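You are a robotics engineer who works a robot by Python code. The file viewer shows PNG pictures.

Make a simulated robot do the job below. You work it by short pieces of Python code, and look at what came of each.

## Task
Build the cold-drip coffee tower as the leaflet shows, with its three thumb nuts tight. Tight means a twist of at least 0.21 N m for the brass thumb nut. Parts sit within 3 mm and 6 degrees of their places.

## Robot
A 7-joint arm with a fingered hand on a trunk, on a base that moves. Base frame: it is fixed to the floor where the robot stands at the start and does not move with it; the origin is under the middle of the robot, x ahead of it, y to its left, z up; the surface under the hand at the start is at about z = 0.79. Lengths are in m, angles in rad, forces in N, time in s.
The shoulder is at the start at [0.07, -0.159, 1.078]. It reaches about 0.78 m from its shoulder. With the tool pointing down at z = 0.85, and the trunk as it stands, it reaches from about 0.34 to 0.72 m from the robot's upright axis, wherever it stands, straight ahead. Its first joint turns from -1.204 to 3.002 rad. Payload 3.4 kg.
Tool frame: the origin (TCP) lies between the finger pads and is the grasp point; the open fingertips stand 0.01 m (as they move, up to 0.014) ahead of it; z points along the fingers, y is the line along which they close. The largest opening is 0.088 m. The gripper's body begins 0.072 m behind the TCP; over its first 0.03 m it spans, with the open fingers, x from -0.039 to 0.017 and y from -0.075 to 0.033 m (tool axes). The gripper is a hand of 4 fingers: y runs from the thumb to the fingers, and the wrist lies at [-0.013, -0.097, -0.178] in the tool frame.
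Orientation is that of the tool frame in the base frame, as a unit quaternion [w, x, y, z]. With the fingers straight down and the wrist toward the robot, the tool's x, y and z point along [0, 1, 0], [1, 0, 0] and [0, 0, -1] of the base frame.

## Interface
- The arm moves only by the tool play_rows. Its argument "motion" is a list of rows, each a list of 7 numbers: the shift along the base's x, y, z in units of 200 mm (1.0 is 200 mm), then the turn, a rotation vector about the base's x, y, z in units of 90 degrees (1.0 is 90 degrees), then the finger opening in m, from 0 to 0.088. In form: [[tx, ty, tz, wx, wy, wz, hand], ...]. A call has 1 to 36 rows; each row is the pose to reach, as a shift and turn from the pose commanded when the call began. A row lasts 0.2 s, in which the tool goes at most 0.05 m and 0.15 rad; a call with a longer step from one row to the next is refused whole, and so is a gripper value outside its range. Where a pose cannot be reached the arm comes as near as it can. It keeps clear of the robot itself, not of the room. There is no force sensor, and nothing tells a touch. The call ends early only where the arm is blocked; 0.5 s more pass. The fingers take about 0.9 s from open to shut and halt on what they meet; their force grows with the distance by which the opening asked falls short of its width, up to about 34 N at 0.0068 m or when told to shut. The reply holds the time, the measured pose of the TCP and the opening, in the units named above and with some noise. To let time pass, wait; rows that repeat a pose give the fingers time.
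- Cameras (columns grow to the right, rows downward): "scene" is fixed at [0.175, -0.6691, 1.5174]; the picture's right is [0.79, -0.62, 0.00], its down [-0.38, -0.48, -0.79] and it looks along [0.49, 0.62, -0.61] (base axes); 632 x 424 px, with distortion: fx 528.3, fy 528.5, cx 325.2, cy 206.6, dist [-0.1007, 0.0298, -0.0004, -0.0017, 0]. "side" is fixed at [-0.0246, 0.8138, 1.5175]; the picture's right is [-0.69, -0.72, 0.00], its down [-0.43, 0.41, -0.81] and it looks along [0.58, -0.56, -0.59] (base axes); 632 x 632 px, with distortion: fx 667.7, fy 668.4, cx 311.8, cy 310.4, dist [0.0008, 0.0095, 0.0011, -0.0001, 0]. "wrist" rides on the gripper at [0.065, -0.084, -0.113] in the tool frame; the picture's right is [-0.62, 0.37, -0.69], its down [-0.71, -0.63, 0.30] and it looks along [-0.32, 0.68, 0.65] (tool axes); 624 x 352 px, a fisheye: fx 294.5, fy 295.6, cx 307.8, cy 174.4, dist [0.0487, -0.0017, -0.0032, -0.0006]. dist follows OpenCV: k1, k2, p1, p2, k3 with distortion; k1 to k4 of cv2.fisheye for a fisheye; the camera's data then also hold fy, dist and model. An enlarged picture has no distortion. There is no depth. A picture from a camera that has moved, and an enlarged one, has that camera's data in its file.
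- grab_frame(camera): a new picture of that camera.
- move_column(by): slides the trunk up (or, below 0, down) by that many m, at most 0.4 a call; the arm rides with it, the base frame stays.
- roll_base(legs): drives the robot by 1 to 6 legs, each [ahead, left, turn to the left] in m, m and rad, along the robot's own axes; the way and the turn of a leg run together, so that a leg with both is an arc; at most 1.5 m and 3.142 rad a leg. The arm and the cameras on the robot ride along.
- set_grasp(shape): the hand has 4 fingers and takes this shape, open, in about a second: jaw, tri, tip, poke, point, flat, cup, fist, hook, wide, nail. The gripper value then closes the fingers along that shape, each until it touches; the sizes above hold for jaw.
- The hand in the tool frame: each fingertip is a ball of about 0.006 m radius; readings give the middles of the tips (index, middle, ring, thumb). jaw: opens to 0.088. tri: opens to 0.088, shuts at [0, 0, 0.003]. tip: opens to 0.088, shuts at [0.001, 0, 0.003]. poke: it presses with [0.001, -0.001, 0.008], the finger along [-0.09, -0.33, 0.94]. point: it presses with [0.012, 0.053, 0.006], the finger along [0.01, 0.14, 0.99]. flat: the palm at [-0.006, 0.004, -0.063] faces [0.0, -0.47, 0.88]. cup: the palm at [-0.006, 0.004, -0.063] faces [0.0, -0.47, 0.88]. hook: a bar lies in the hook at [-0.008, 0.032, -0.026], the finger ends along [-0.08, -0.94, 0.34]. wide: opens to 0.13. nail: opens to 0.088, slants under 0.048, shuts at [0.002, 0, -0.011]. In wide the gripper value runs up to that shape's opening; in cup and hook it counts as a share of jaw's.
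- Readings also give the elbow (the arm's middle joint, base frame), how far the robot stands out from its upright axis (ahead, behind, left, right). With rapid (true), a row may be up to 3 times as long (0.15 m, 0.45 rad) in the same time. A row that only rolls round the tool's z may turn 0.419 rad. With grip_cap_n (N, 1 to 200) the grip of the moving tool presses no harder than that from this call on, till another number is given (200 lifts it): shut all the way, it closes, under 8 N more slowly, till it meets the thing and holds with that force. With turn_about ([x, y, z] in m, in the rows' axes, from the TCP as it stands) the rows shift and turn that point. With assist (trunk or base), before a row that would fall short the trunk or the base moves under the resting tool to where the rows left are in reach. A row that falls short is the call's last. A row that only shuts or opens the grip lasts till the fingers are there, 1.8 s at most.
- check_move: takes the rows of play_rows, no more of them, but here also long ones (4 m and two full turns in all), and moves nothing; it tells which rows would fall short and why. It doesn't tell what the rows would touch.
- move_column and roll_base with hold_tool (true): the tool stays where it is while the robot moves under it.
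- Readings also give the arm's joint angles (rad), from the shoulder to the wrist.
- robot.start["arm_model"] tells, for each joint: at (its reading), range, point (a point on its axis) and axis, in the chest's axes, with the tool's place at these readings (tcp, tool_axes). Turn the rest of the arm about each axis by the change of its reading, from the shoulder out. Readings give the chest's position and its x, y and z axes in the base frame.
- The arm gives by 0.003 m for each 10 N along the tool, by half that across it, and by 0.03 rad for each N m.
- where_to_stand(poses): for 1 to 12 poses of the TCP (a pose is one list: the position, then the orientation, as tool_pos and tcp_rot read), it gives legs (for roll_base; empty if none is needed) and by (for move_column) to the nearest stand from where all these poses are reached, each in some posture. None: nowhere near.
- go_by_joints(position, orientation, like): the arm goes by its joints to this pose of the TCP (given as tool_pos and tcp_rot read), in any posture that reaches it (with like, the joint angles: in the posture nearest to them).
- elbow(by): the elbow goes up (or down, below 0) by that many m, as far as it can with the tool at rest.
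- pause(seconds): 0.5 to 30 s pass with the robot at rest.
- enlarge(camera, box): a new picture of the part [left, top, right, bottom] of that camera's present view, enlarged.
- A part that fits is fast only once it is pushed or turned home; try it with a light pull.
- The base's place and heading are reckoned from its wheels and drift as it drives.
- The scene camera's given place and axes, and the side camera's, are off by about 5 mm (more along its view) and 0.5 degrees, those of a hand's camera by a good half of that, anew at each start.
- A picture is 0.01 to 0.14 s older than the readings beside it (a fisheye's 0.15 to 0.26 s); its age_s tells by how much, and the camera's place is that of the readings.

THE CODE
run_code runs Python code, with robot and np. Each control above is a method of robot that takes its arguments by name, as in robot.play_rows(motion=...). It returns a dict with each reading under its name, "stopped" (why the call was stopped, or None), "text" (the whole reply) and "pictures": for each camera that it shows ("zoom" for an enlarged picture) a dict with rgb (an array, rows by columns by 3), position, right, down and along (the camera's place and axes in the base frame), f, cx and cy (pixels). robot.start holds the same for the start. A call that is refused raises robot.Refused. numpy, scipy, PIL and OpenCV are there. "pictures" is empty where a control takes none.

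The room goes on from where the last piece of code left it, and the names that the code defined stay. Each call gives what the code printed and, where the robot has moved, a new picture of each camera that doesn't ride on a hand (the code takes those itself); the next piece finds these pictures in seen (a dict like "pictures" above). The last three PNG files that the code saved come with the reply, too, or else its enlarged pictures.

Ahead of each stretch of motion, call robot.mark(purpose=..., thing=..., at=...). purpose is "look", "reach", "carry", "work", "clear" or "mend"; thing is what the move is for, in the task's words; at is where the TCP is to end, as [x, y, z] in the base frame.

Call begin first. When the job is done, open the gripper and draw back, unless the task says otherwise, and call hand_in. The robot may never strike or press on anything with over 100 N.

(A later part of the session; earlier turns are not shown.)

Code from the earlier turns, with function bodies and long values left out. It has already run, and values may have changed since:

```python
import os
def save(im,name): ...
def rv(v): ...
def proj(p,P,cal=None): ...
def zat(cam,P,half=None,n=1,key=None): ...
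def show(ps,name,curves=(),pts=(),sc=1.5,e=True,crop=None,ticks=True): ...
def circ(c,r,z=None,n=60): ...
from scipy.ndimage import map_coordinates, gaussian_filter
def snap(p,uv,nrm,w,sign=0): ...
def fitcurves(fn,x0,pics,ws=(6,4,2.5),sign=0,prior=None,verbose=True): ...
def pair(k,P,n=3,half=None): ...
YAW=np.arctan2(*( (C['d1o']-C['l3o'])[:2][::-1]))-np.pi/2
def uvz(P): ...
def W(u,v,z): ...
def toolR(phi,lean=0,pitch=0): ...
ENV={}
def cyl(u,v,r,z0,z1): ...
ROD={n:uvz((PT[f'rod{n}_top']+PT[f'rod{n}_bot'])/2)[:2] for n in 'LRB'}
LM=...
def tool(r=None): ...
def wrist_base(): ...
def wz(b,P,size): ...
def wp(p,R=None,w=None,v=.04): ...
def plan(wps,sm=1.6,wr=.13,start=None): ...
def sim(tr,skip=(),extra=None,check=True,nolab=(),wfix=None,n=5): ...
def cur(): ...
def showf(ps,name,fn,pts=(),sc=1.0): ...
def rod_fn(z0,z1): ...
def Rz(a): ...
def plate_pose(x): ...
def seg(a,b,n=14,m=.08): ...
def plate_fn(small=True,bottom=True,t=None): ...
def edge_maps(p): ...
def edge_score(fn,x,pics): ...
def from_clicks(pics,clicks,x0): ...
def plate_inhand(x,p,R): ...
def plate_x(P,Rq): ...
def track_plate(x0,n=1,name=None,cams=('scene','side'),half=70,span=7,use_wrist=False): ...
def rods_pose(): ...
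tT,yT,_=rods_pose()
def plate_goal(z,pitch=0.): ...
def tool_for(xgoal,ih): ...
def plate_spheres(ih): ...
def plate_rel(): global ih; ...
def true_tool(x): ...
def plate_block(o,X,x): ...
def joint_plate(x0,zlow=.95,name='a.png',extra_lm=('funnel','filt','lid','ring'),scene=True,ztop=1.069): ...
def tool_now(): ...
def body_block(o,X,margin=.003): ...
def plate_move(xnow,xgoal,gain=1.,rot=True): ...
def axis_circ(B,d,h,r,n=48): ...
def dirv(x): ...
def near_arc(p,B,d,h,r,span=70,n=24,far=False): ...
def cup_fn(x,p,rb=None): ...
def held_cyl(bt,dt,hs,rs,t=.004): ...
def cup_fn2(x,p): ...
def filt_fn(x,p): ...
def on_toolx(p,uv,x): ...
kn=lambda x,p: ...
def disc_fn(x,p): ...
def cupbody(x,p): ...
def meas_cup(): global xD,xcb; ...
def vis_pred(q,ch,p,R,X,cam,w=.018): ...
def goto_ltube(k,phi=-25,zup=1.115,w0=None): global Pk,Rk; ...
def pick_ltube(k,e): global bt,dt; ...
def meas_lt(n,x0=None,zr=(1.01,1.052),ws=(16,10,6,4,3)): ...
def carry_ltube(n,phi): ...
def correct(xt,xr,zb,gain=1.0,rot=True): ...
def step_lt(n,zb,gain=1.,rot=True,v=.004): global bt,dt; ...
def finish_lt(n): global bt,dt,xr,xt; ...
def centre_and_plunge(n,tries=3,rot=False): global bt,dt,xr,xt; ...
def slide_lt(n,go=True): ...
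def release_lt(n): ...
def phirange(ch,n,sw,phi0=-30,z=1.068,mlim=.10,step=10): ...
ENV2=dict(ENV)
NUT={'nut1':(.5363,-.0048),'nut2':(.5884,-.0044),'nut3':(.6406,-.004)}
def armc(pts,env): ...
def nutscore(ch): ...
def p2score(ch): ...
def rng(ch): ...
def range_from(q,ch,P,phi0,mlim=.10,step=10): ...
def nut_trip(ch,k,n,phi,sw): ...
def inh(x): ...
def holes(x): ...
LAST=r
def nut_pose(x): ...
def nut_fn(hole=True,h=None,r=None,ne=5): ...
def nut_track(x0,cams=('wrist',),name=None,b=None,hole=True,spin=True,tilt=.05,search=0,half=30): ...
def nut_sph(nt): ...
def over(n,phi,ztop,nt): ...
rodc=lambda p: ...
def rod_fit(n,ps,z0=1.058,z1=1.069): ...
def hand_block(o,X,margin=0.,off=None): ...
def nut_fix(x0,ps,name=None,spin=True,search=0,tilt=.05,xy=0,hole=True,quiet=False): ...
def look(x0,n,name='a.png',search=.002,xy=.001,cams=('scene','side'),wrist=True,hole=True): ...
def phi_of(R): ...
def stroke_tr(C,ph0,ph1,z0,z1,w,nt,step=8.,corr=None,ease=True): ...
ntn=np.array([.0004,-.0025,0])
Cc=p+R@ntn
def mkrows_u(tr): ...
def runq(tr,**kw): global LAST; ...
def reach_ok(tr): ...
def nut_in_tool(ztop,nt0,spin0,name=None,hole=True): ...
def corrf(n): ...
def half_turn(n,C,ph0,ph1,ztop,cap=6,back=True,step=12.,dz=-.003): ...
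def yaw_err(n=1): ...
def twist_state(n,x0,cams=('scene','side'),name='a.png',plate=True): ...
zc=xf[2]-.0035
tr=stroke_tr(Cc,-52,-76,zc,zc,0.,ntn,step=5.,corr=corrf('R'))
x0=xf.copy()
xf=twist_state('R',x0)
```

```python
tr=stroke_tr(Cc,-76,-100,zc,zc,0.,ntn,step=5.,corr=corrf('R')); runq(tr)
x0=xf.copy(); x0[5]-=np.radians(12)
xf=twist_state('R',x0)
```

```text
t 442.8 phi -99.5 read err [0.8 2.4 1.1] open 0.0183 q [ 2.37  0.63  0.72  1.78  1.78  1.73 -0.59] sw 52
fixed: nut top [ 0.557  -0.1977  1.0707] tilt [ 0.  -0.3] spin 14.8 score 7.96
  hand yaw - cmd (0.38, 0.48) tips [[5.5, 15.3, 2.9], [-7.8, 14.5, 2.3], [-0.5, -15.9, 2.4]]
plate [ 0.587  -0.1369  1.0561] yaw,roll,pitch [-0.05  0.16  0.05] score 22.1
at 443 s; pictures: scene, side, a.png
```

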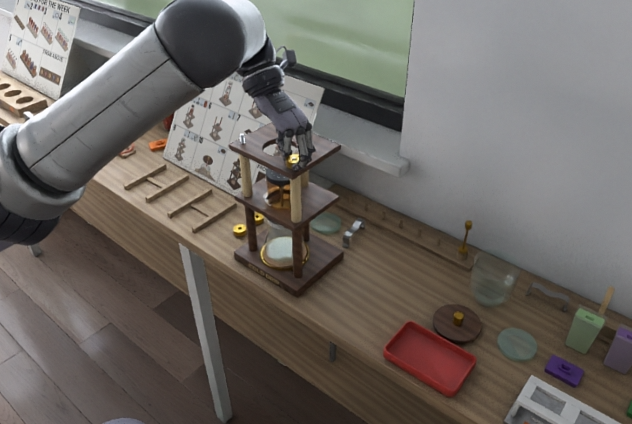

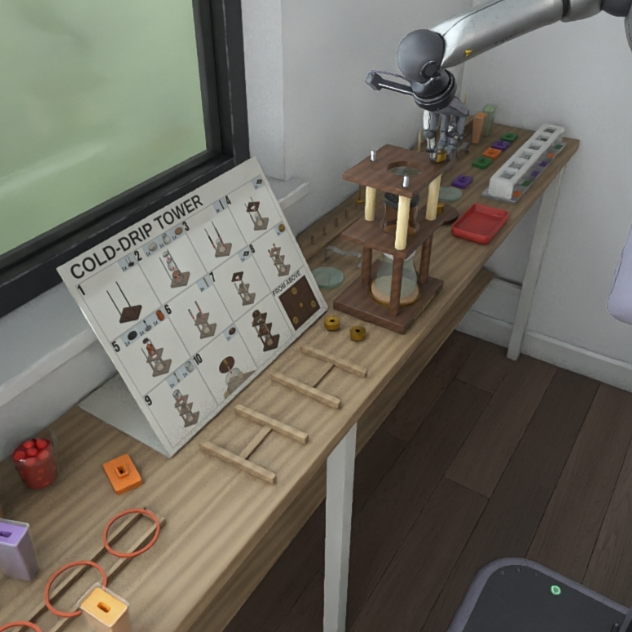

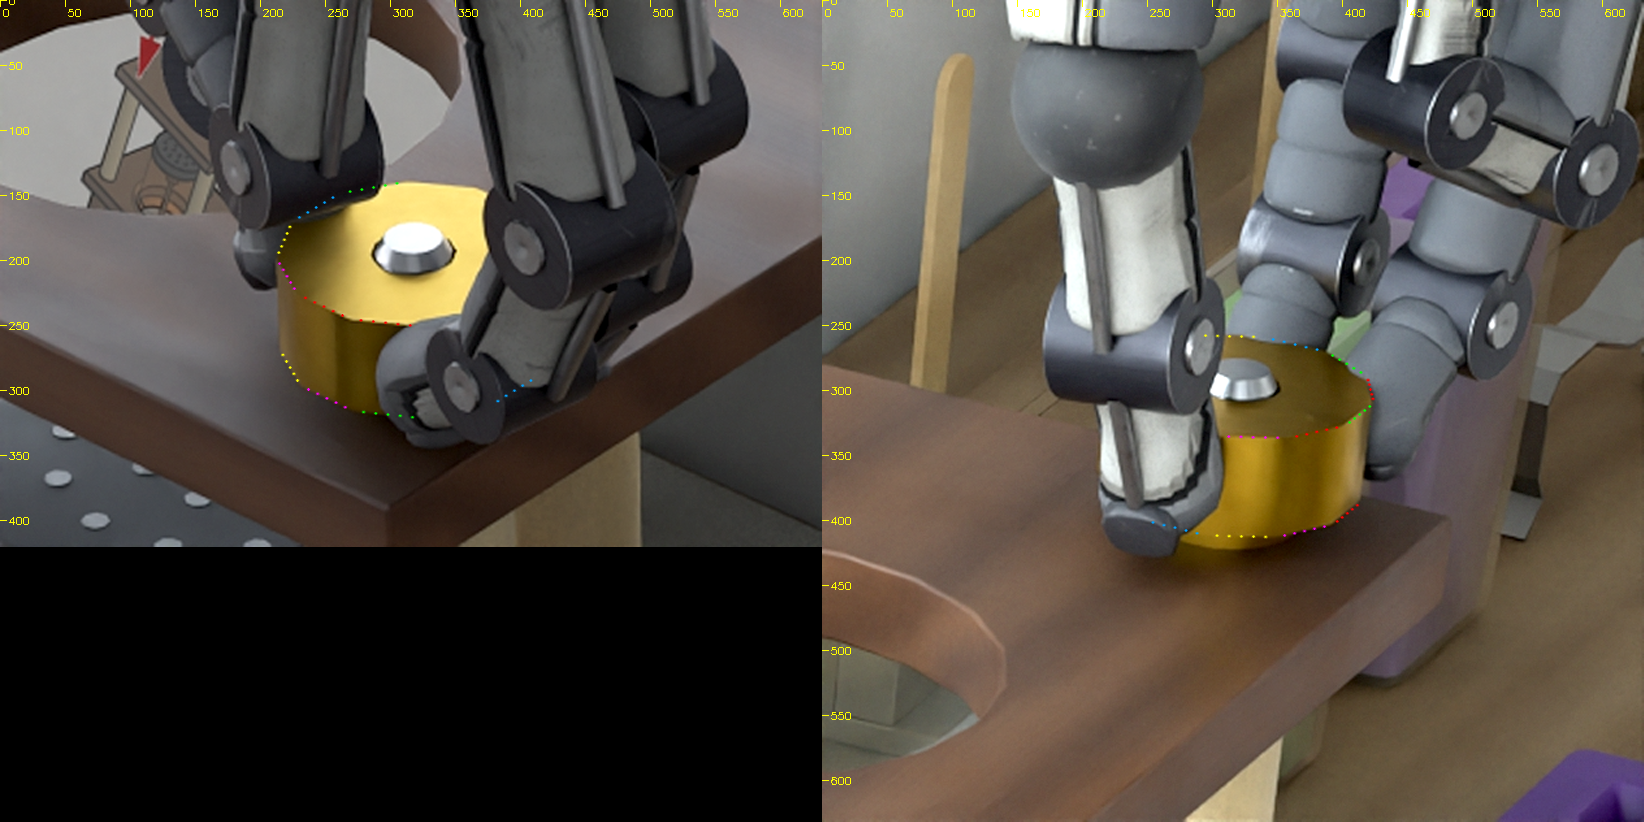

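```python
ph=-100
for i in range(3):
    tr=stroke_tr(Cc,ph,ph-20,zc,zc,0.,ntn,step=5.,corr=corrf('R')); 
    if not runq(tr): break
    ph-=20; x0=xf.copy(); x0[5]-=np.radians(10); s0=xf[5]
    xf=twist_state('R',x0,plate=(i==2)); d=(np.degrees(s0-xf[5])+5)%30-5; print('nut turned',round(d,1))
    if d<10: break
```

```text
t 444.3 phi -119.3 read err [1.4 1.7 1. ] open 0.0176 q [ 2.35  0.52  0.64  1.62  2.    1.76 -0.4 ] sw 46
fixed: nut top [ 0.5569 -0.1977  1.0707] tilt [ 0.1 -0.1] spin 2.4 score 7.54
  hand yaw - cmd (0.77, 0.72) tips [[5.5, 15.3, 2.9], [-7.8, 14.5, 2.3], [-3.2, -16.1, 1.8]]
nut turned 12.4
t 445.7 phi -139.5 read err [1.  1.3 0.9] open 0.0177 q [ 2.33  0.46  0.56  1.47  2.23  1.8  -0.21] sw 40
fixed: nut top [ 0.5572 -0.1976  1.0706] tilt [ 0.1 -0.1] spin 17.1 score 7.38
  hand yaw - cmd (0.47, 0.55) tips [[6.6, 15.0, 3.1], [-7.4, 13.9, 2.8], [-2.6, -16.3, 2.0]]
nut turned 15.3
t 447.2 phi -159.5 read err [-0.2  6.4  1.9] open 0.0166 q [2.27 0.45 0.54 1.34 2.42 1.85 0.02] sw 40
fixed: nut top [ 0.5576 -0.1993  1.0705] tilt [-0.2 -0.1] spin 8.9 score 7.82
  hand yaw - cmd (0.35, 0.45) tips [[5.8, 16.4, 3.0], [-7.8, 9.0, 1.5], [0.0, -14.4, 2.1]]
plate [ 0.5872 -0.1382  1.056 ] yaw,roll,pitch [ 0.43  0.3  -0.02] score 21.8
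nut turned 8.2
at 447 s; pictures: scene, side, a.png
```

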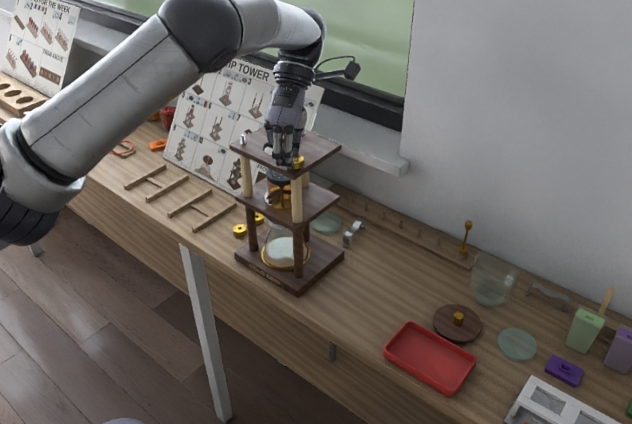

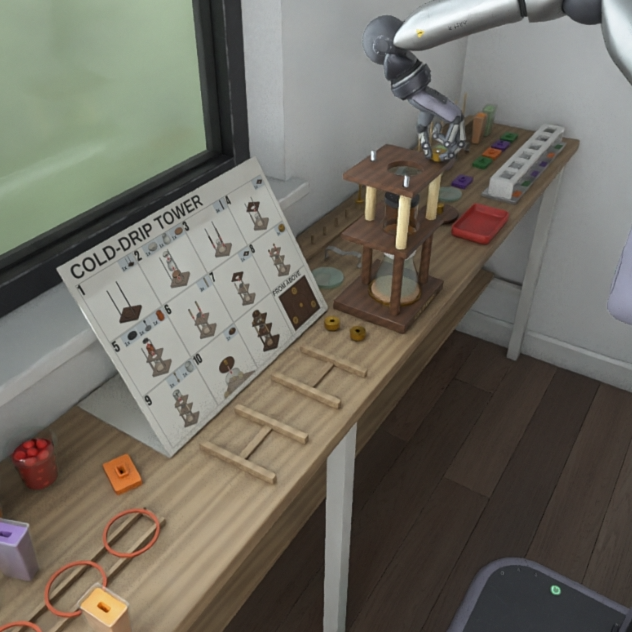

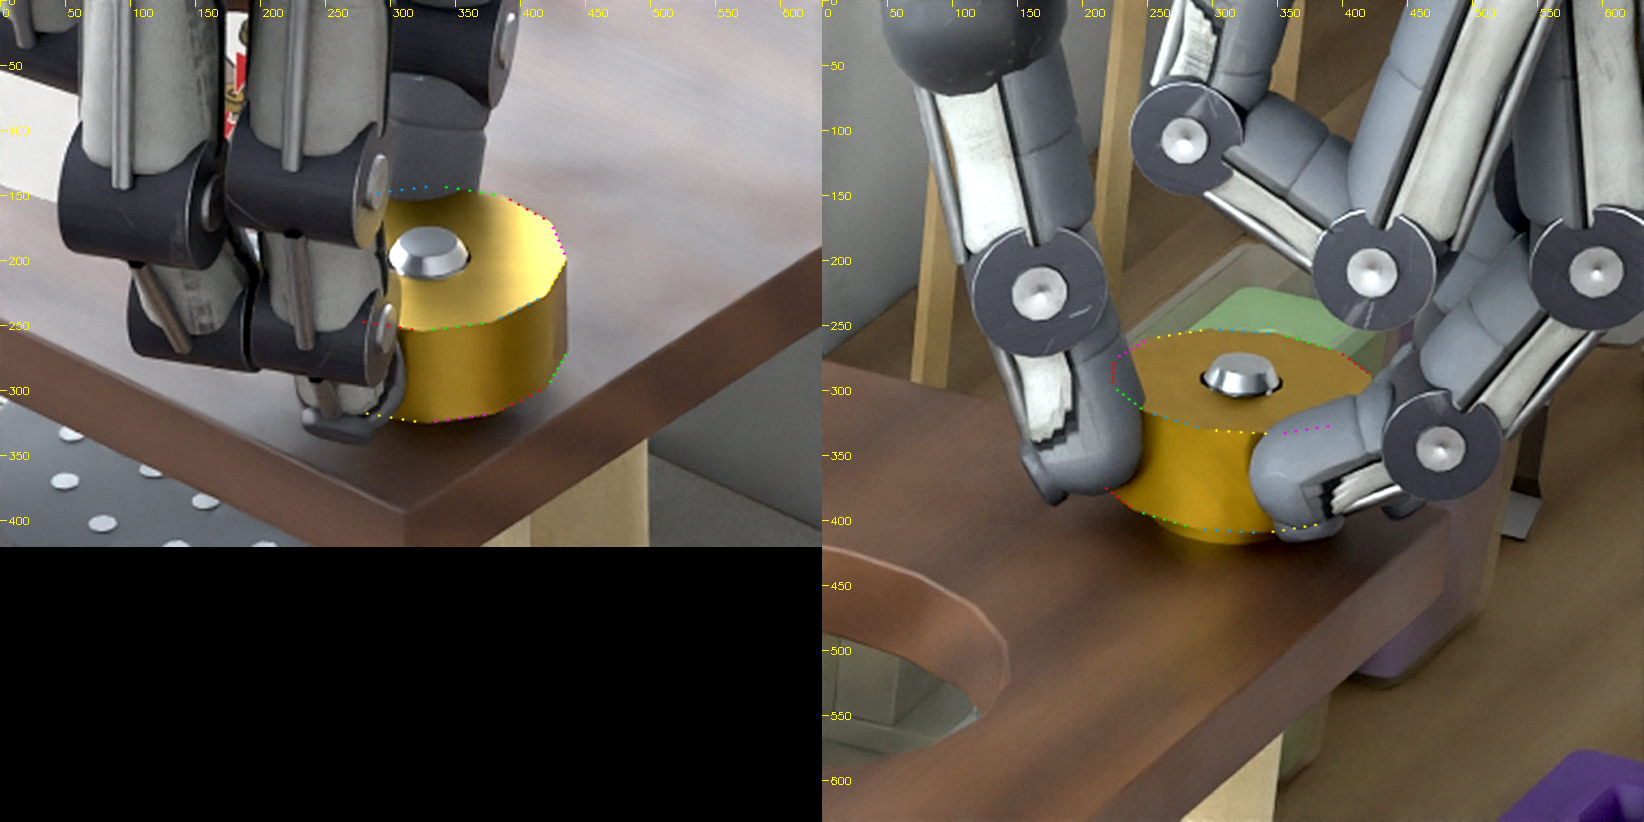

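```python
p,R=cur(); runq([(p,R,.044)])
xf=twist_state('R',xf)
pb=pair('b',W(.59,-.137,.81),n=1,half=62)
def base_fn(x,p):
    P,Rq=plate_pose(np.r_[x[:3],x[3],0,0]); K=np.array(BK); return [seg([*K[i],0],[*K[(i+1)%4],0],20)@Rq.T+P for i in range(4)]
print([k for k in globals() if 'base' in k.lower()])
show(pb,'b.png',[circ(LM['ring'],LM['ring'][3],n=40)]+[seg(W(*ROD[n],.81),W(*ROD[n],.93),10) for n in 'LRB'],sc=1.3)
```

```text
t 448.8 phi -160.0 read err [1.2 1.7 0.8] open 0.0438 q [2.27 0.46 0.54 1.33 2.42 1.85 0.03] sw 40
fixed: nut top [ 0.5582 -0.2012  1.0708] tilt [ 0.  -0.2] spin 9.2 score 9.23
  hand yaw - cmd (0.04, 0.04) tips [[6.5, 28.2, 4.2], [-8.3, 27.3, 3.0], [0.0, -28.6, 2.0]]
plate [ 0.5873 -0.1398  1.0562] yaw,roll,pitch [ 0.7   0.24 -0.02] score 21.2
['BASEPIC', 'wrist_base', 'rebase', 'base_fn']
at 449 s; pictures: scene, side, a.png, b.png
```

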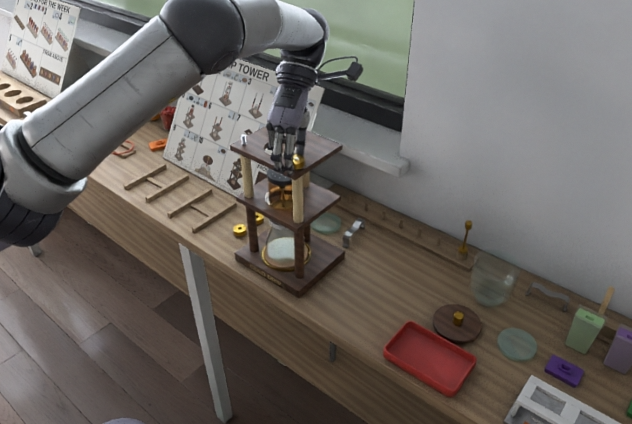

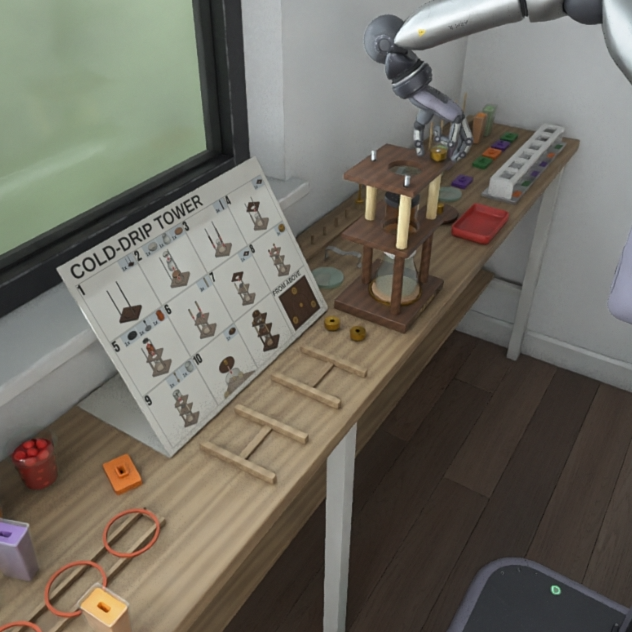

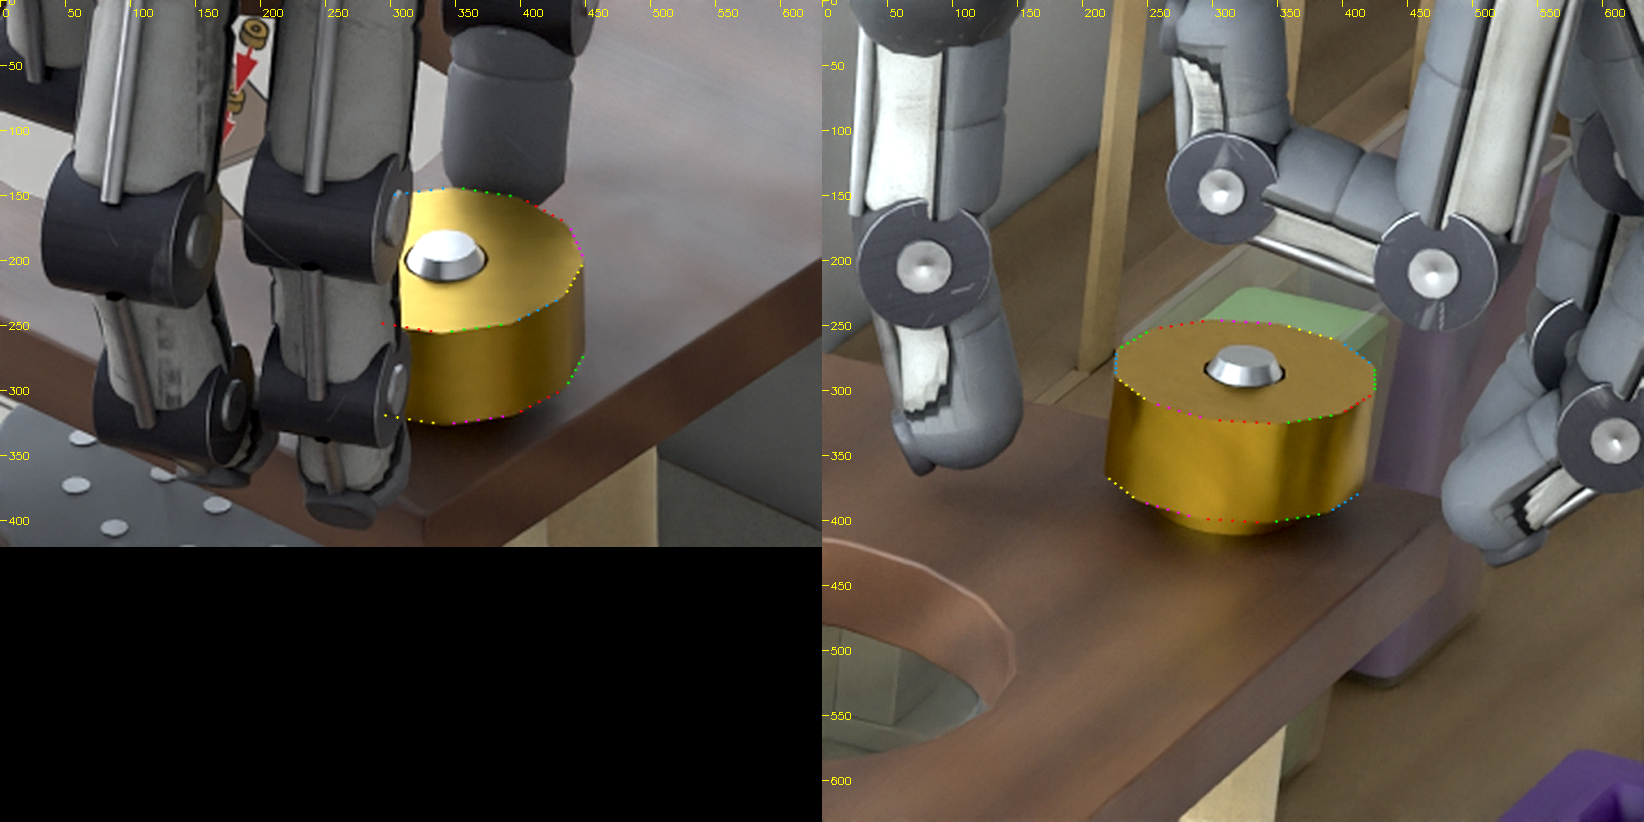

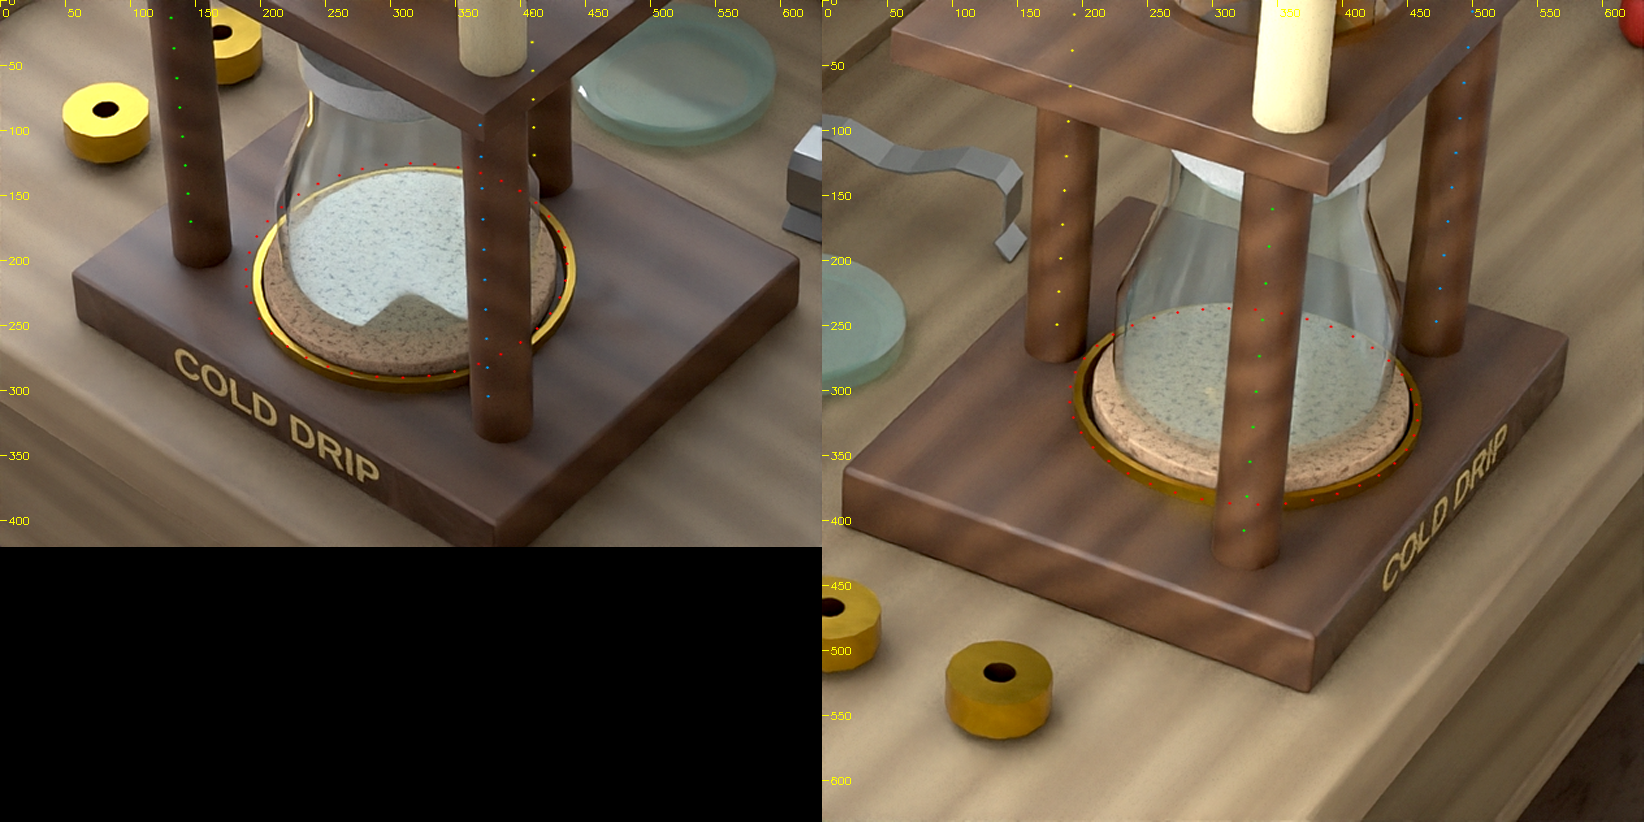

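```python
ROD0={k:np.array(v) for k,v in ROD.items()}; tT0=np.array(tT); yT0=yT
def rods_now(ns='LB',z0=1.058,z1=1.069,name='a.png'):
    out={}; allp=[]
    for n in ns:
        ps=[zat(c,W(*ROD[n],1.064),half=26,n=1) for c in('scene','side')]; best=[]
        for du in np.arange(-.004,.0041,.001):
            for dv in np.arange(-.005,.0051,.001):
                x=W(ROD[n][0]+du,ROD[n][1]+dv,0)[:2]; best.append((edge_score(rod_fn(z0,z1),x,ps),tuple(x)))
        y=fitcurves(rod_fn(z0,z1),max(best)[1],ps,ws=(6,4,3),verbose=False); out[n]=uvz(np.r_[y,0])[:2]
        for p in ps: p['y']=y
        allp+=ps; print(n,np.round(out[n],4),'moved',np.round((out[n]-ROD[n])*1e3,1))
    if name: showf(allp,name,lambda p:rod_fn(z0,z1)(p['y'],p),sc=.75)
    return out
o=rods_now(); o['R']=uvz(xf[:3])[:2]+[.0001,.0002]
def set_tower(o):
    global tT,yT
    ks=list(o); A=np.array([ROD[k] for k in ks]); Bm=np.array([o[k] for k in ks]); a=A-A.mean(0); b_=Bm-Bm.mean(0)
    th=np.arctan2((a[:,0]*b_[:,1]-a[:,1]*b_[:,0]).sum(),(a*b_).sum()); Q=rv([0,0,th])[:2,:2]; f=lambda x:Q@(np.array(x)-A.mean(0))+Bm.mean(0)
    print('tower moved',np.round((f(tT)-tT)*1e3,1),'deg',round(np.degrees(th),2),'res',{k:np.round((f(ROD[k])-o[k])*1e3,1).tolist() for k in ks})
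    d=f(tT)-tT; tT=f(tT); yT=yT+th
    for k in ROD: ROD[k]=f(ROD[k])
    for E in(ENV,ENV2):
        for k in('rodL','rodR','rodB','base','carafe','carafe2','funnel','tB','tL','tR','plate1','cup','uB','uL','uR','plate2','nR','nL','nB'):
            if k not in E: continue
            e_=E[k]
            E[k]=('c',f(e_[1]),*e_[2:]) if e_[0]=='c' else ('b',e_[1]+[*d,0],e_[2]+[*d,0])
    c=uvz(LM['ring'][:3]); LM['ring'][:3]=W(*f(c[:2]),c[2])
    return d
set_tower(o); print(ROD,tT,np.degrees(yT))
```

```text
L [ 0.5556 -0.0812] moved [-0.6 -3.8]
B [ 0.6472 -0.1393] moved [ 0.2 -2.5]
tower moved [ 0.2 -3.3] deg 0.75 res {'L': [-0.0, 0.1], 'B': [0.0, -0.0], 'R': [0.0, -0.1]}
{'L': array([ 0.5556, -0.0811]), 'R': array([ 0.5583, -0.2011]), 'B': array([ 0.6472, -0.1393])} [ 0.5871 -0.1405] 1.2093079927977208
at 449 s; pictures: a.png
```

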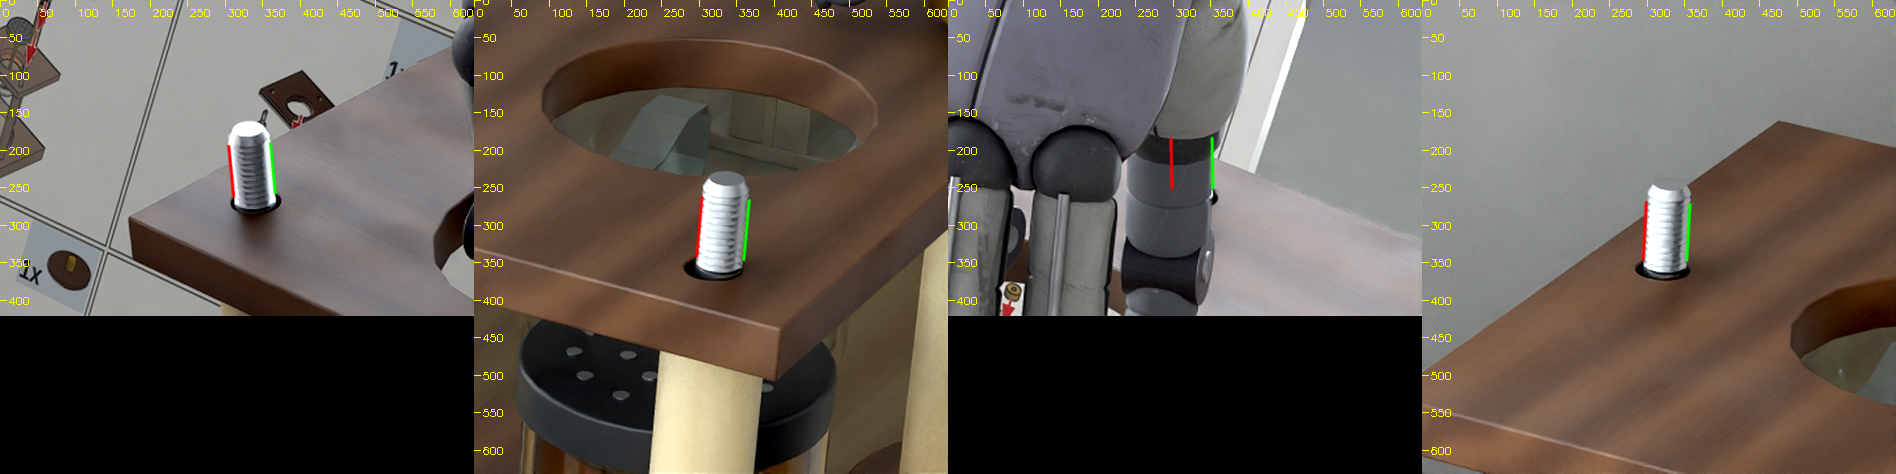

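```python
Cc=Cc+W(*(ROD['R']-ROD0['R']),0); zc=1.0707-.0035
tr=stroke_tr(Cc,-160,-35,zc,zc,.044,ntn,step=15.,corr=corrf('R'))
if reach_ok(tr): runq(tr)
t,y=nut_in_tool(1.0707,np.array([.0004,-.0025,-.003]),xf[5],hole=False,name='a.png'); print(yaw_err(),yaw_err())
```

```text
t 451.4 phi -34.7 read err [-0.3  1.6  1.2] open 0.044 q [ 2.7   0.92  0.48  2.17  1.35  1.21 -1.47] sw 59
  nut in tool [ 0.5 -1.4 -2.9] spin 10.6 top z 1.0707
(0.28, 0.26) (0.28, 0.26)
at 451 s; pictures: scene, side, a.png
```

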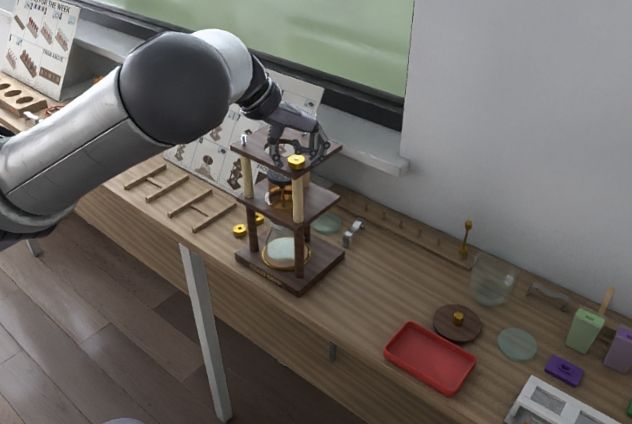

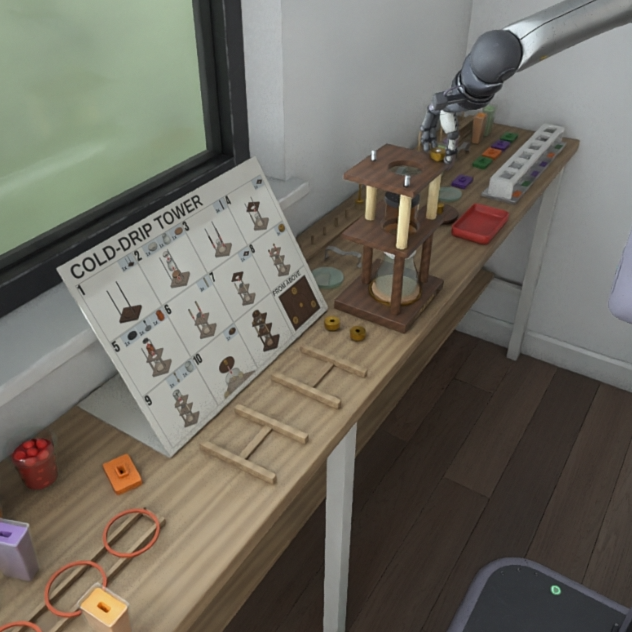

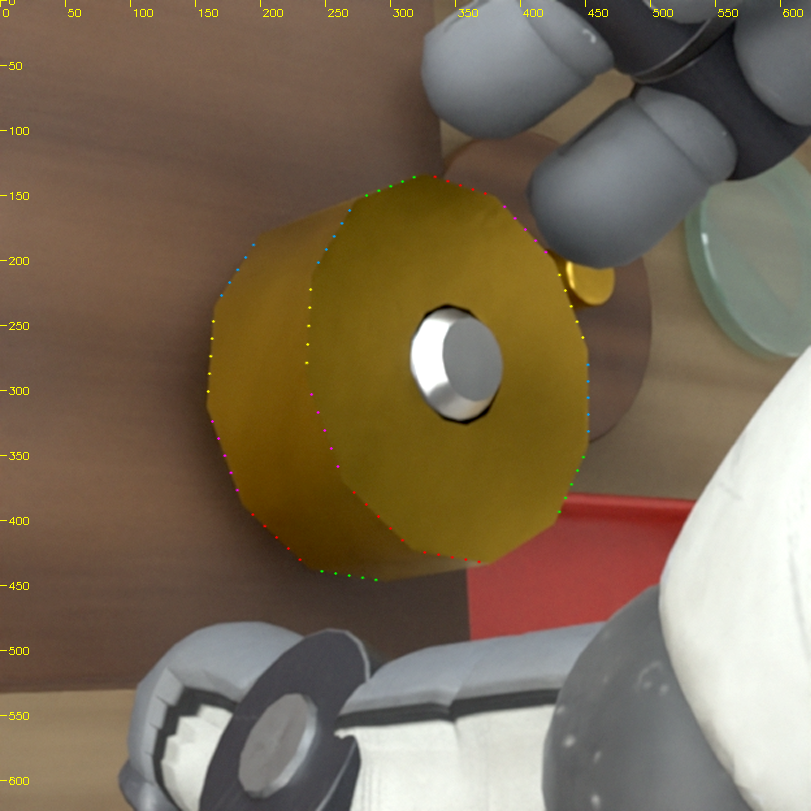

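```python
p,R=cur(); ntt=np.array([t[0],t[1],0]); Ct=p+R@ntt
runq([(p,R,0.)],grip_cap_n=30)
xf=twist_state('R',xf,plate=False); ph=-35
for i in range(2):
    tr=stroke_tr(Ct,ph,ph-8,zc,zc,0.,ntt,step=3.); runq(tr); ph-=8
    x0=xf.copy(); x0[5]-=np.radians(3); s0=xf[5]
    xf=twist_state('R',x0,plate=False); d=(np.degrees(s0-xf[5])+10)%30-10; print('nut turned',round(d,1))
    er=uvz(tool(LAST)[0]-cur()[0])
    if np.linalg.norm(er[:2]-[-.0003,.0016])>.0022: break
```

```text
t 453.4 phi -34.9 read err [-0.5  0.7 -0.4] open 0.0155 q [ 2.7   0.92  0.48  2.17  1.35  1.21 -1.47] sw 59
fixed: nut top [ 0.5581 -0.2012  1.0705] tilt [-0.2 -0.1] spin 26.7 score 9.18
  hand yaw - cmd (-0.02, 0.1) tips [[7.0, 14.8, 5.0], [-6.4, 14.6, 2.5], [-0.2, -16.8, 2.0]]
t 454.9 phi -42.8 read err [-0.7  0.8 -0.2] open 0.0132 q [ 2.67  0.86  0.5   2.15  1.39  1.27 -1.34] sw 56
fixed: nut top [ 0.5581 -0.2011  1.0705] tilt [-0.3 -0.2] spin 9.4 score 9.03
  hand yaw - cmd (0.37, 0.17) tips [[9.5, 12.7, 3.2], [-3.8, 12.5, 3.8], [-0.3, -17.5, 3.0]]
nut turned 17.3
t 456.2 phi -50.5 read err [-2.9  0.5  1.3] open 0.0138 q [ 2.64  0.81  0.52  2.12  1.44  1.32 -1.21] sw 53
fixed: nut top [ 0.5581 -0.2011  1.0705] tilt [-0.5 -0.2] spin 11.2 score 8.21
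  hand yaw - cmd (0.6, 0.48) tips [[8.7, 14.4, 4.7], [-12.4, 7.1, 0.9], [-1.1, -15.1, 0.7]]
nut turned -1.8
at 456 s; pictures: scene, side, a.png
```

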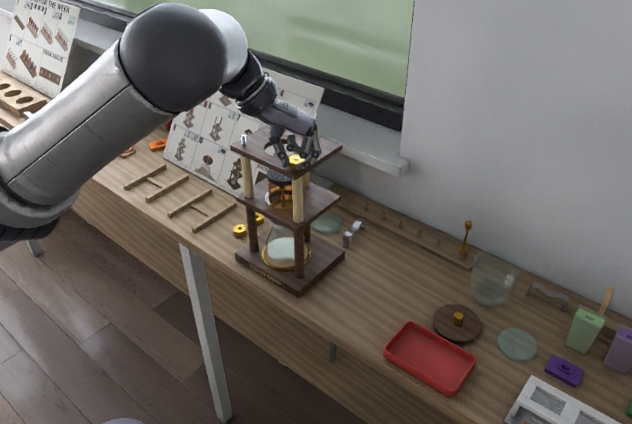

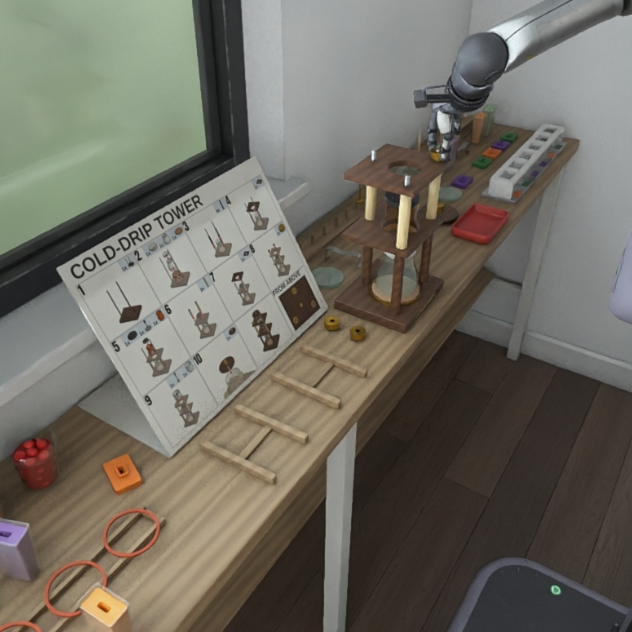

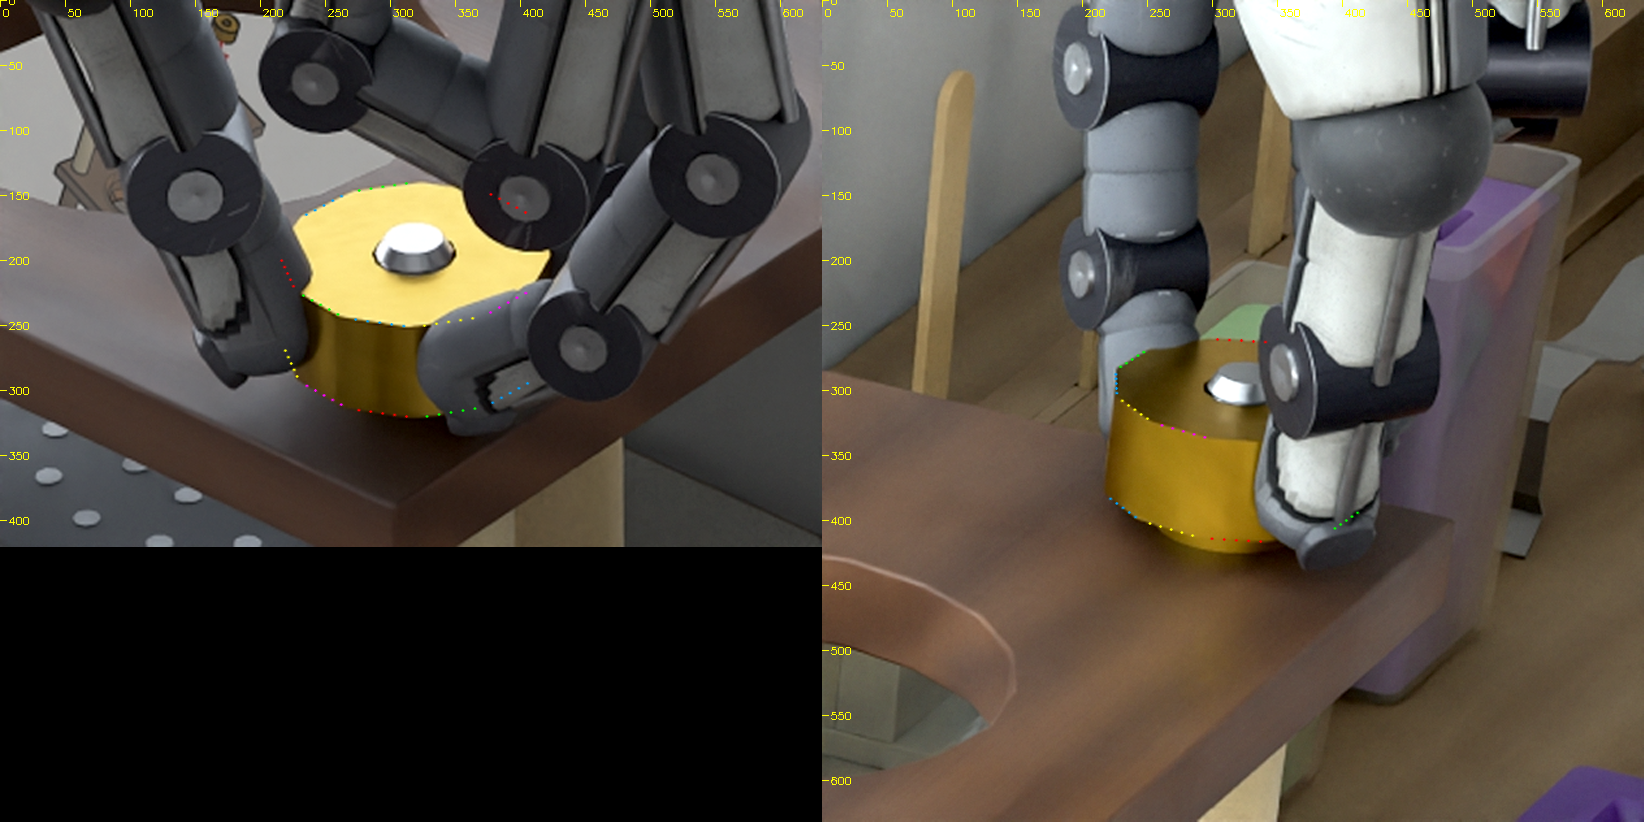

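```python
import glob
print(os.getcwd()); fs=sorted(glob.glob('*.png'),key=os.path.getmtime); print(len(fs),fs[-15:])
r_=robot.grab_frame(camera='side'); print({k:(v if k!='pictures' else {a:[c for c in b_.keys()] for a,b_ in v.items()}) for k,v in r_.items()})
```

```text
/workdir/runs/start0
3 ['c.png', 'b.png', 'a.png']
{'stopped': None, 'text': 'taken', 'taken': '', 'pictures': {'side': ['position', 'right', 'down', 'along', 'f', 'cx', 'cy', 'fy', 'dist', 'model', 'age_s', 'rgb']}}
at 456 s; pictures: none, as the robot has not moved
```

```python
p,R=cur(); runq([(p,R,.044)],grip_cap_n=6)
def spin_curve(y,ps,hole=False):
    fn0=nut_fn(hole); out=[]
    for a in np.arange(0,30,1.5):
        x=y.copy(); x[5]=YAW+np.radians(a)
        for p in ps: p.pop('vis_n',None); p.pop('keep',None)
        out.append(edge_score(fn0,x,ps))
    return np.round(out,1)
pf=[zat(c,W(*ROD['R'],1.068),half=26,n=2) for c in('scene','side')]
xf=nut_fix(xf,pf,'a.png',search=.0005,xy=.001,hole=False,tilt=.005); print(np.round(xf[2],5),spin_curve(xf,pf))
bb=wrist_base(); zs=[wz(bb,xf[:3]-[0,0,.002],.02) for i in range(4)]; zw=zs[0]; zw['rgb']=np.mean([q['rgb'].astype(float) for q in zs],0).astype(np.uint8)
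yw=nut_fix(xf,[zw],None,search=.001,xy=.003,hole=False,tilt=.005); print(spin_curve(yw,[zw]))
def top_tex(z,y,n=360):
    P,Rq=nut_pose(np.r_[y[:5],0]); g=np.linspace(-.0145,.0145,n); X,Y=np.meshgrid(g,-g); Q=np.stack([X.ravel(),Y.ravel(),0*X.ravel()],1)@Rq.T+P
    uv=proj(z,Q); im=np.stack([map_coordinates(z['rgb'][...,c].astype(float),[uv[:,1],uv[:,0]],order=1,mode='nearest') for c in range(3)],-1).reshape(n,n,3).mean(2)
    rr=np.hypot(X,Y); m=(rr<.0128)&(rr>.0052); f=lambda s:gaussian_filter(im*m,s)/(gaussian_filter(m*1.,s)+1e-6); hp=(f(2.)-f(18))*m
    return hp,m
hp,m=top_tex(zw,yw); print(hp[m].std()); save(np.clip(128+hp/hp[m].std()*45,0,255).astype(np.uint8),'b.png')
x,_=track_plate(plate_goal(1.0562),span=2)
```

```text
t 457.7 phi -50.9 read err [-1.3  1.5  1.6] open 0.0445 q [ 2.64  0.8   0.52  2.12  1.44  1.32 -1.21] sw 53
fixed: nut top [ 0.5581 -0.2011  1.0707] tilt [-0.4 -0.2] spin 9.6 score 9.27
1.07075 [8.8 8.8 8.7 8.8 8.8 9.  9.  9.  9.  8.9 8.9 9.3 8.9 8.8 8.9 8.9 8.9 8.9 8.9 8.8]
fixed: nut top [ 0.5569 -0.1984  1.0715] tilt [-0.1 -0.1] spin 9.7 score 4.68
[3.3 3.6 4.  4.2 4.4 4.6 4.7 4.7 4.6 4.4 4.2 4.1 3.7 3.4 3.4 3.3 3.4 3.4 3.4 3.4]
1.1748614102530017
plate [ 0.5874 -0.1399  1.0561] yaw,roll,pitch [0.81 0.17 0.03] score 21.5
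at 458 s; pictures: scene, side, a.png, b.png
```

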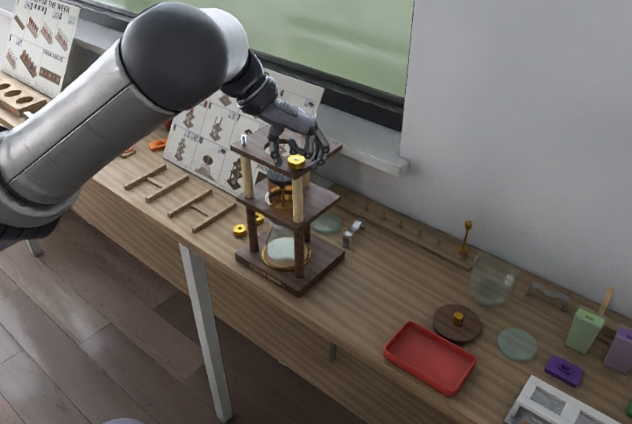

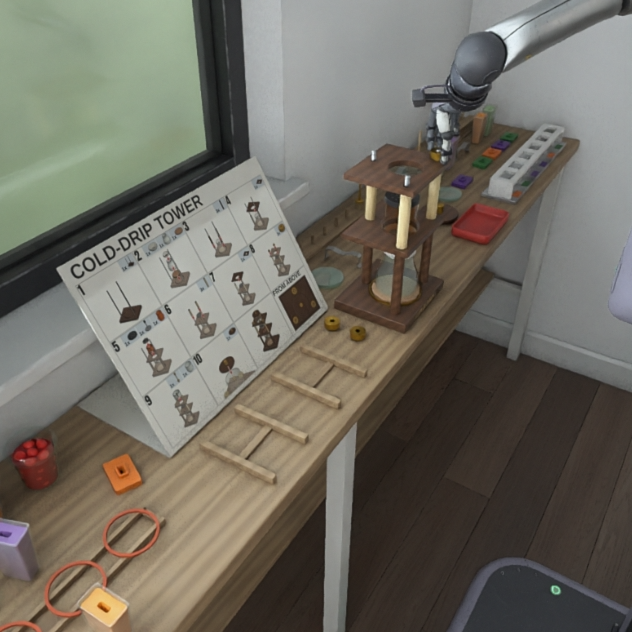

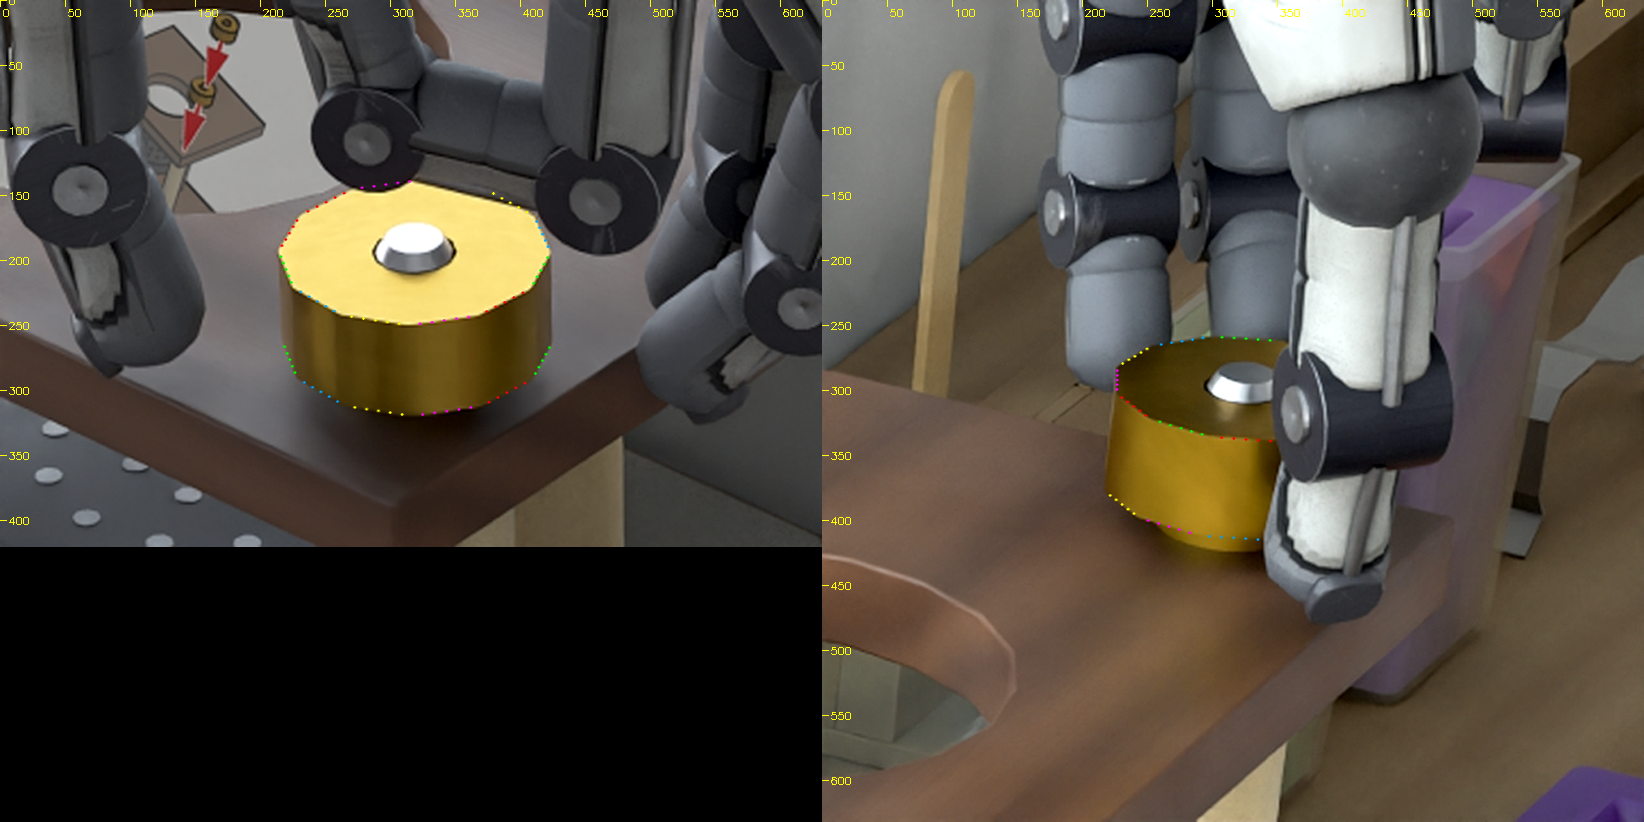

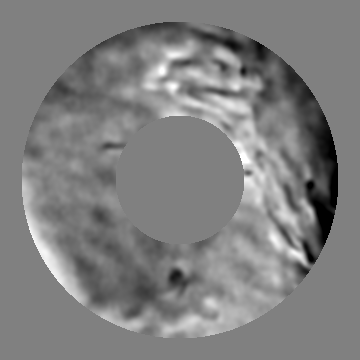

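```python
TEX={'R':(hp,m,yw)}
ENV['nR']=ENV2['nR']=cyl(*ROD['R'],.014,1.056,1.073)
def nut_spin(y,ps):
    """angle by the fit's residual, which tells a flat from a corner"""
    fn0=nut_fn(False); out=[]
    for a in(0,7.5,15,22.5):
        x=y.copy(); x[5]+=np.radians(a)
        for p in ps: p.pop('vis_n',None)
        x=fitcurves(fn0,x,ps,ws=(6,4,3),prior=lambda v:(v[3:5]-y[3:5])/.003,verbose=False); res=[]
        for p in ps:
            for c in fn0(x,p):
                uv=proj(p,c); t=np.gradient(uv,axis=0); t/=np.linalg.norm(t,axis=1)[:,None]; n=np.stack([t[:,1],-t[:,0]],1); q,ok,st=snap(p,uv,n,3); res.append(np.where(ok,np.minimum(abs(((uv-q)*n).sum(1)),1.),1.))
        out.append((float(np.concatenate(res).mean()),x))
    out.sort(key=lambda a:a[0]); print('  spin',[(round(float(np.degrees(x[5]-YAW))%30,1),round(s,2)) for s,x in out]); return out[0][1]
NS={}
for k in('nut2','nut3'):
    ps=[zat('side',W(*NUT[k],.80),half=26,n=1),zat('scene',W(*NUT[k],.80),half=26,n=1)]
    y=nut_spin(np.r_[W(*NUT[k],.8055),0,0,YAW],ps); NS[k]=y; print(k,np.round(uvz(y[:3]),4))
p,R=cur()
for phi in(-60,-75):
    Rn=toolR(phi); Pn=W(*NUT['nut2'],.8065)-Rn@np.array([0,-.002,0]); Ph=Pn+[0,0,.03]
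    wps=[wp(p+[0,0,.04],R,.044,v=.025),wp(W(.575,-.06,1.115),toolR(-55),.042,v=.05),wp(W(.582,.018,1.085),Rn,.042,v=.05),wp(W(.585,.012,.90),Rn,.042,v=.05),wp(Ph,Rn,.042,v=.03)]
    tr=plan(wps,sm=2.); ok=sim(tr[2:]+[(Pn,Rn,.042)],skip=('nut2','table'),check=False)
```

```text
spin [(1.0, 0.21), (0.4, 0.24), (29.8, 0.26), (12.8, 0.7)]
nut2 [ 0.5884 -0.0044  0.8054]
  spin [(0.2, 0.39), (0.3, 0.39), (0.7, 0.39), (17.8, 0.76)]
nut3 [ 0.6406 -0.004   0.8054]
14 rows; hand [(0.0119, 'base', 'middle', 13), (0.0184, 'nut3', 'index', 13), (0.0207, 'nR', 'middle', 0), (0.0232, 'rodR', 'middle', 0), (0.025, 'plate1', 'palm', 11)] arm (0.046, 'rodL', 13) q [ 1.77 -0.08  0.56  1.47  1.51  1.12 -0.53] sw 34 e 0.0 limit margin 0.29 (1, 0)
15 rows; hand [(0.0105, 'base', 'middle', 14), (0.0207, 'nR', 'middle', 0), (0.0232, 'rodR', 'middle', 0), (0.0265, 'nut3', 'index', 14), (0.0286, 'plate1', 'palm', 12)] arm (0.048, 'rodL', 14) q [ 1.73 -0.12  0.56  1.33  1.71  1.21 -0.47] sw 34 e 0.0 limit margin 0.28 (2, 14)
at 458 s; pictures: 2075_zoom.png, 2076_zoom.png, 2077_zoom.png
```

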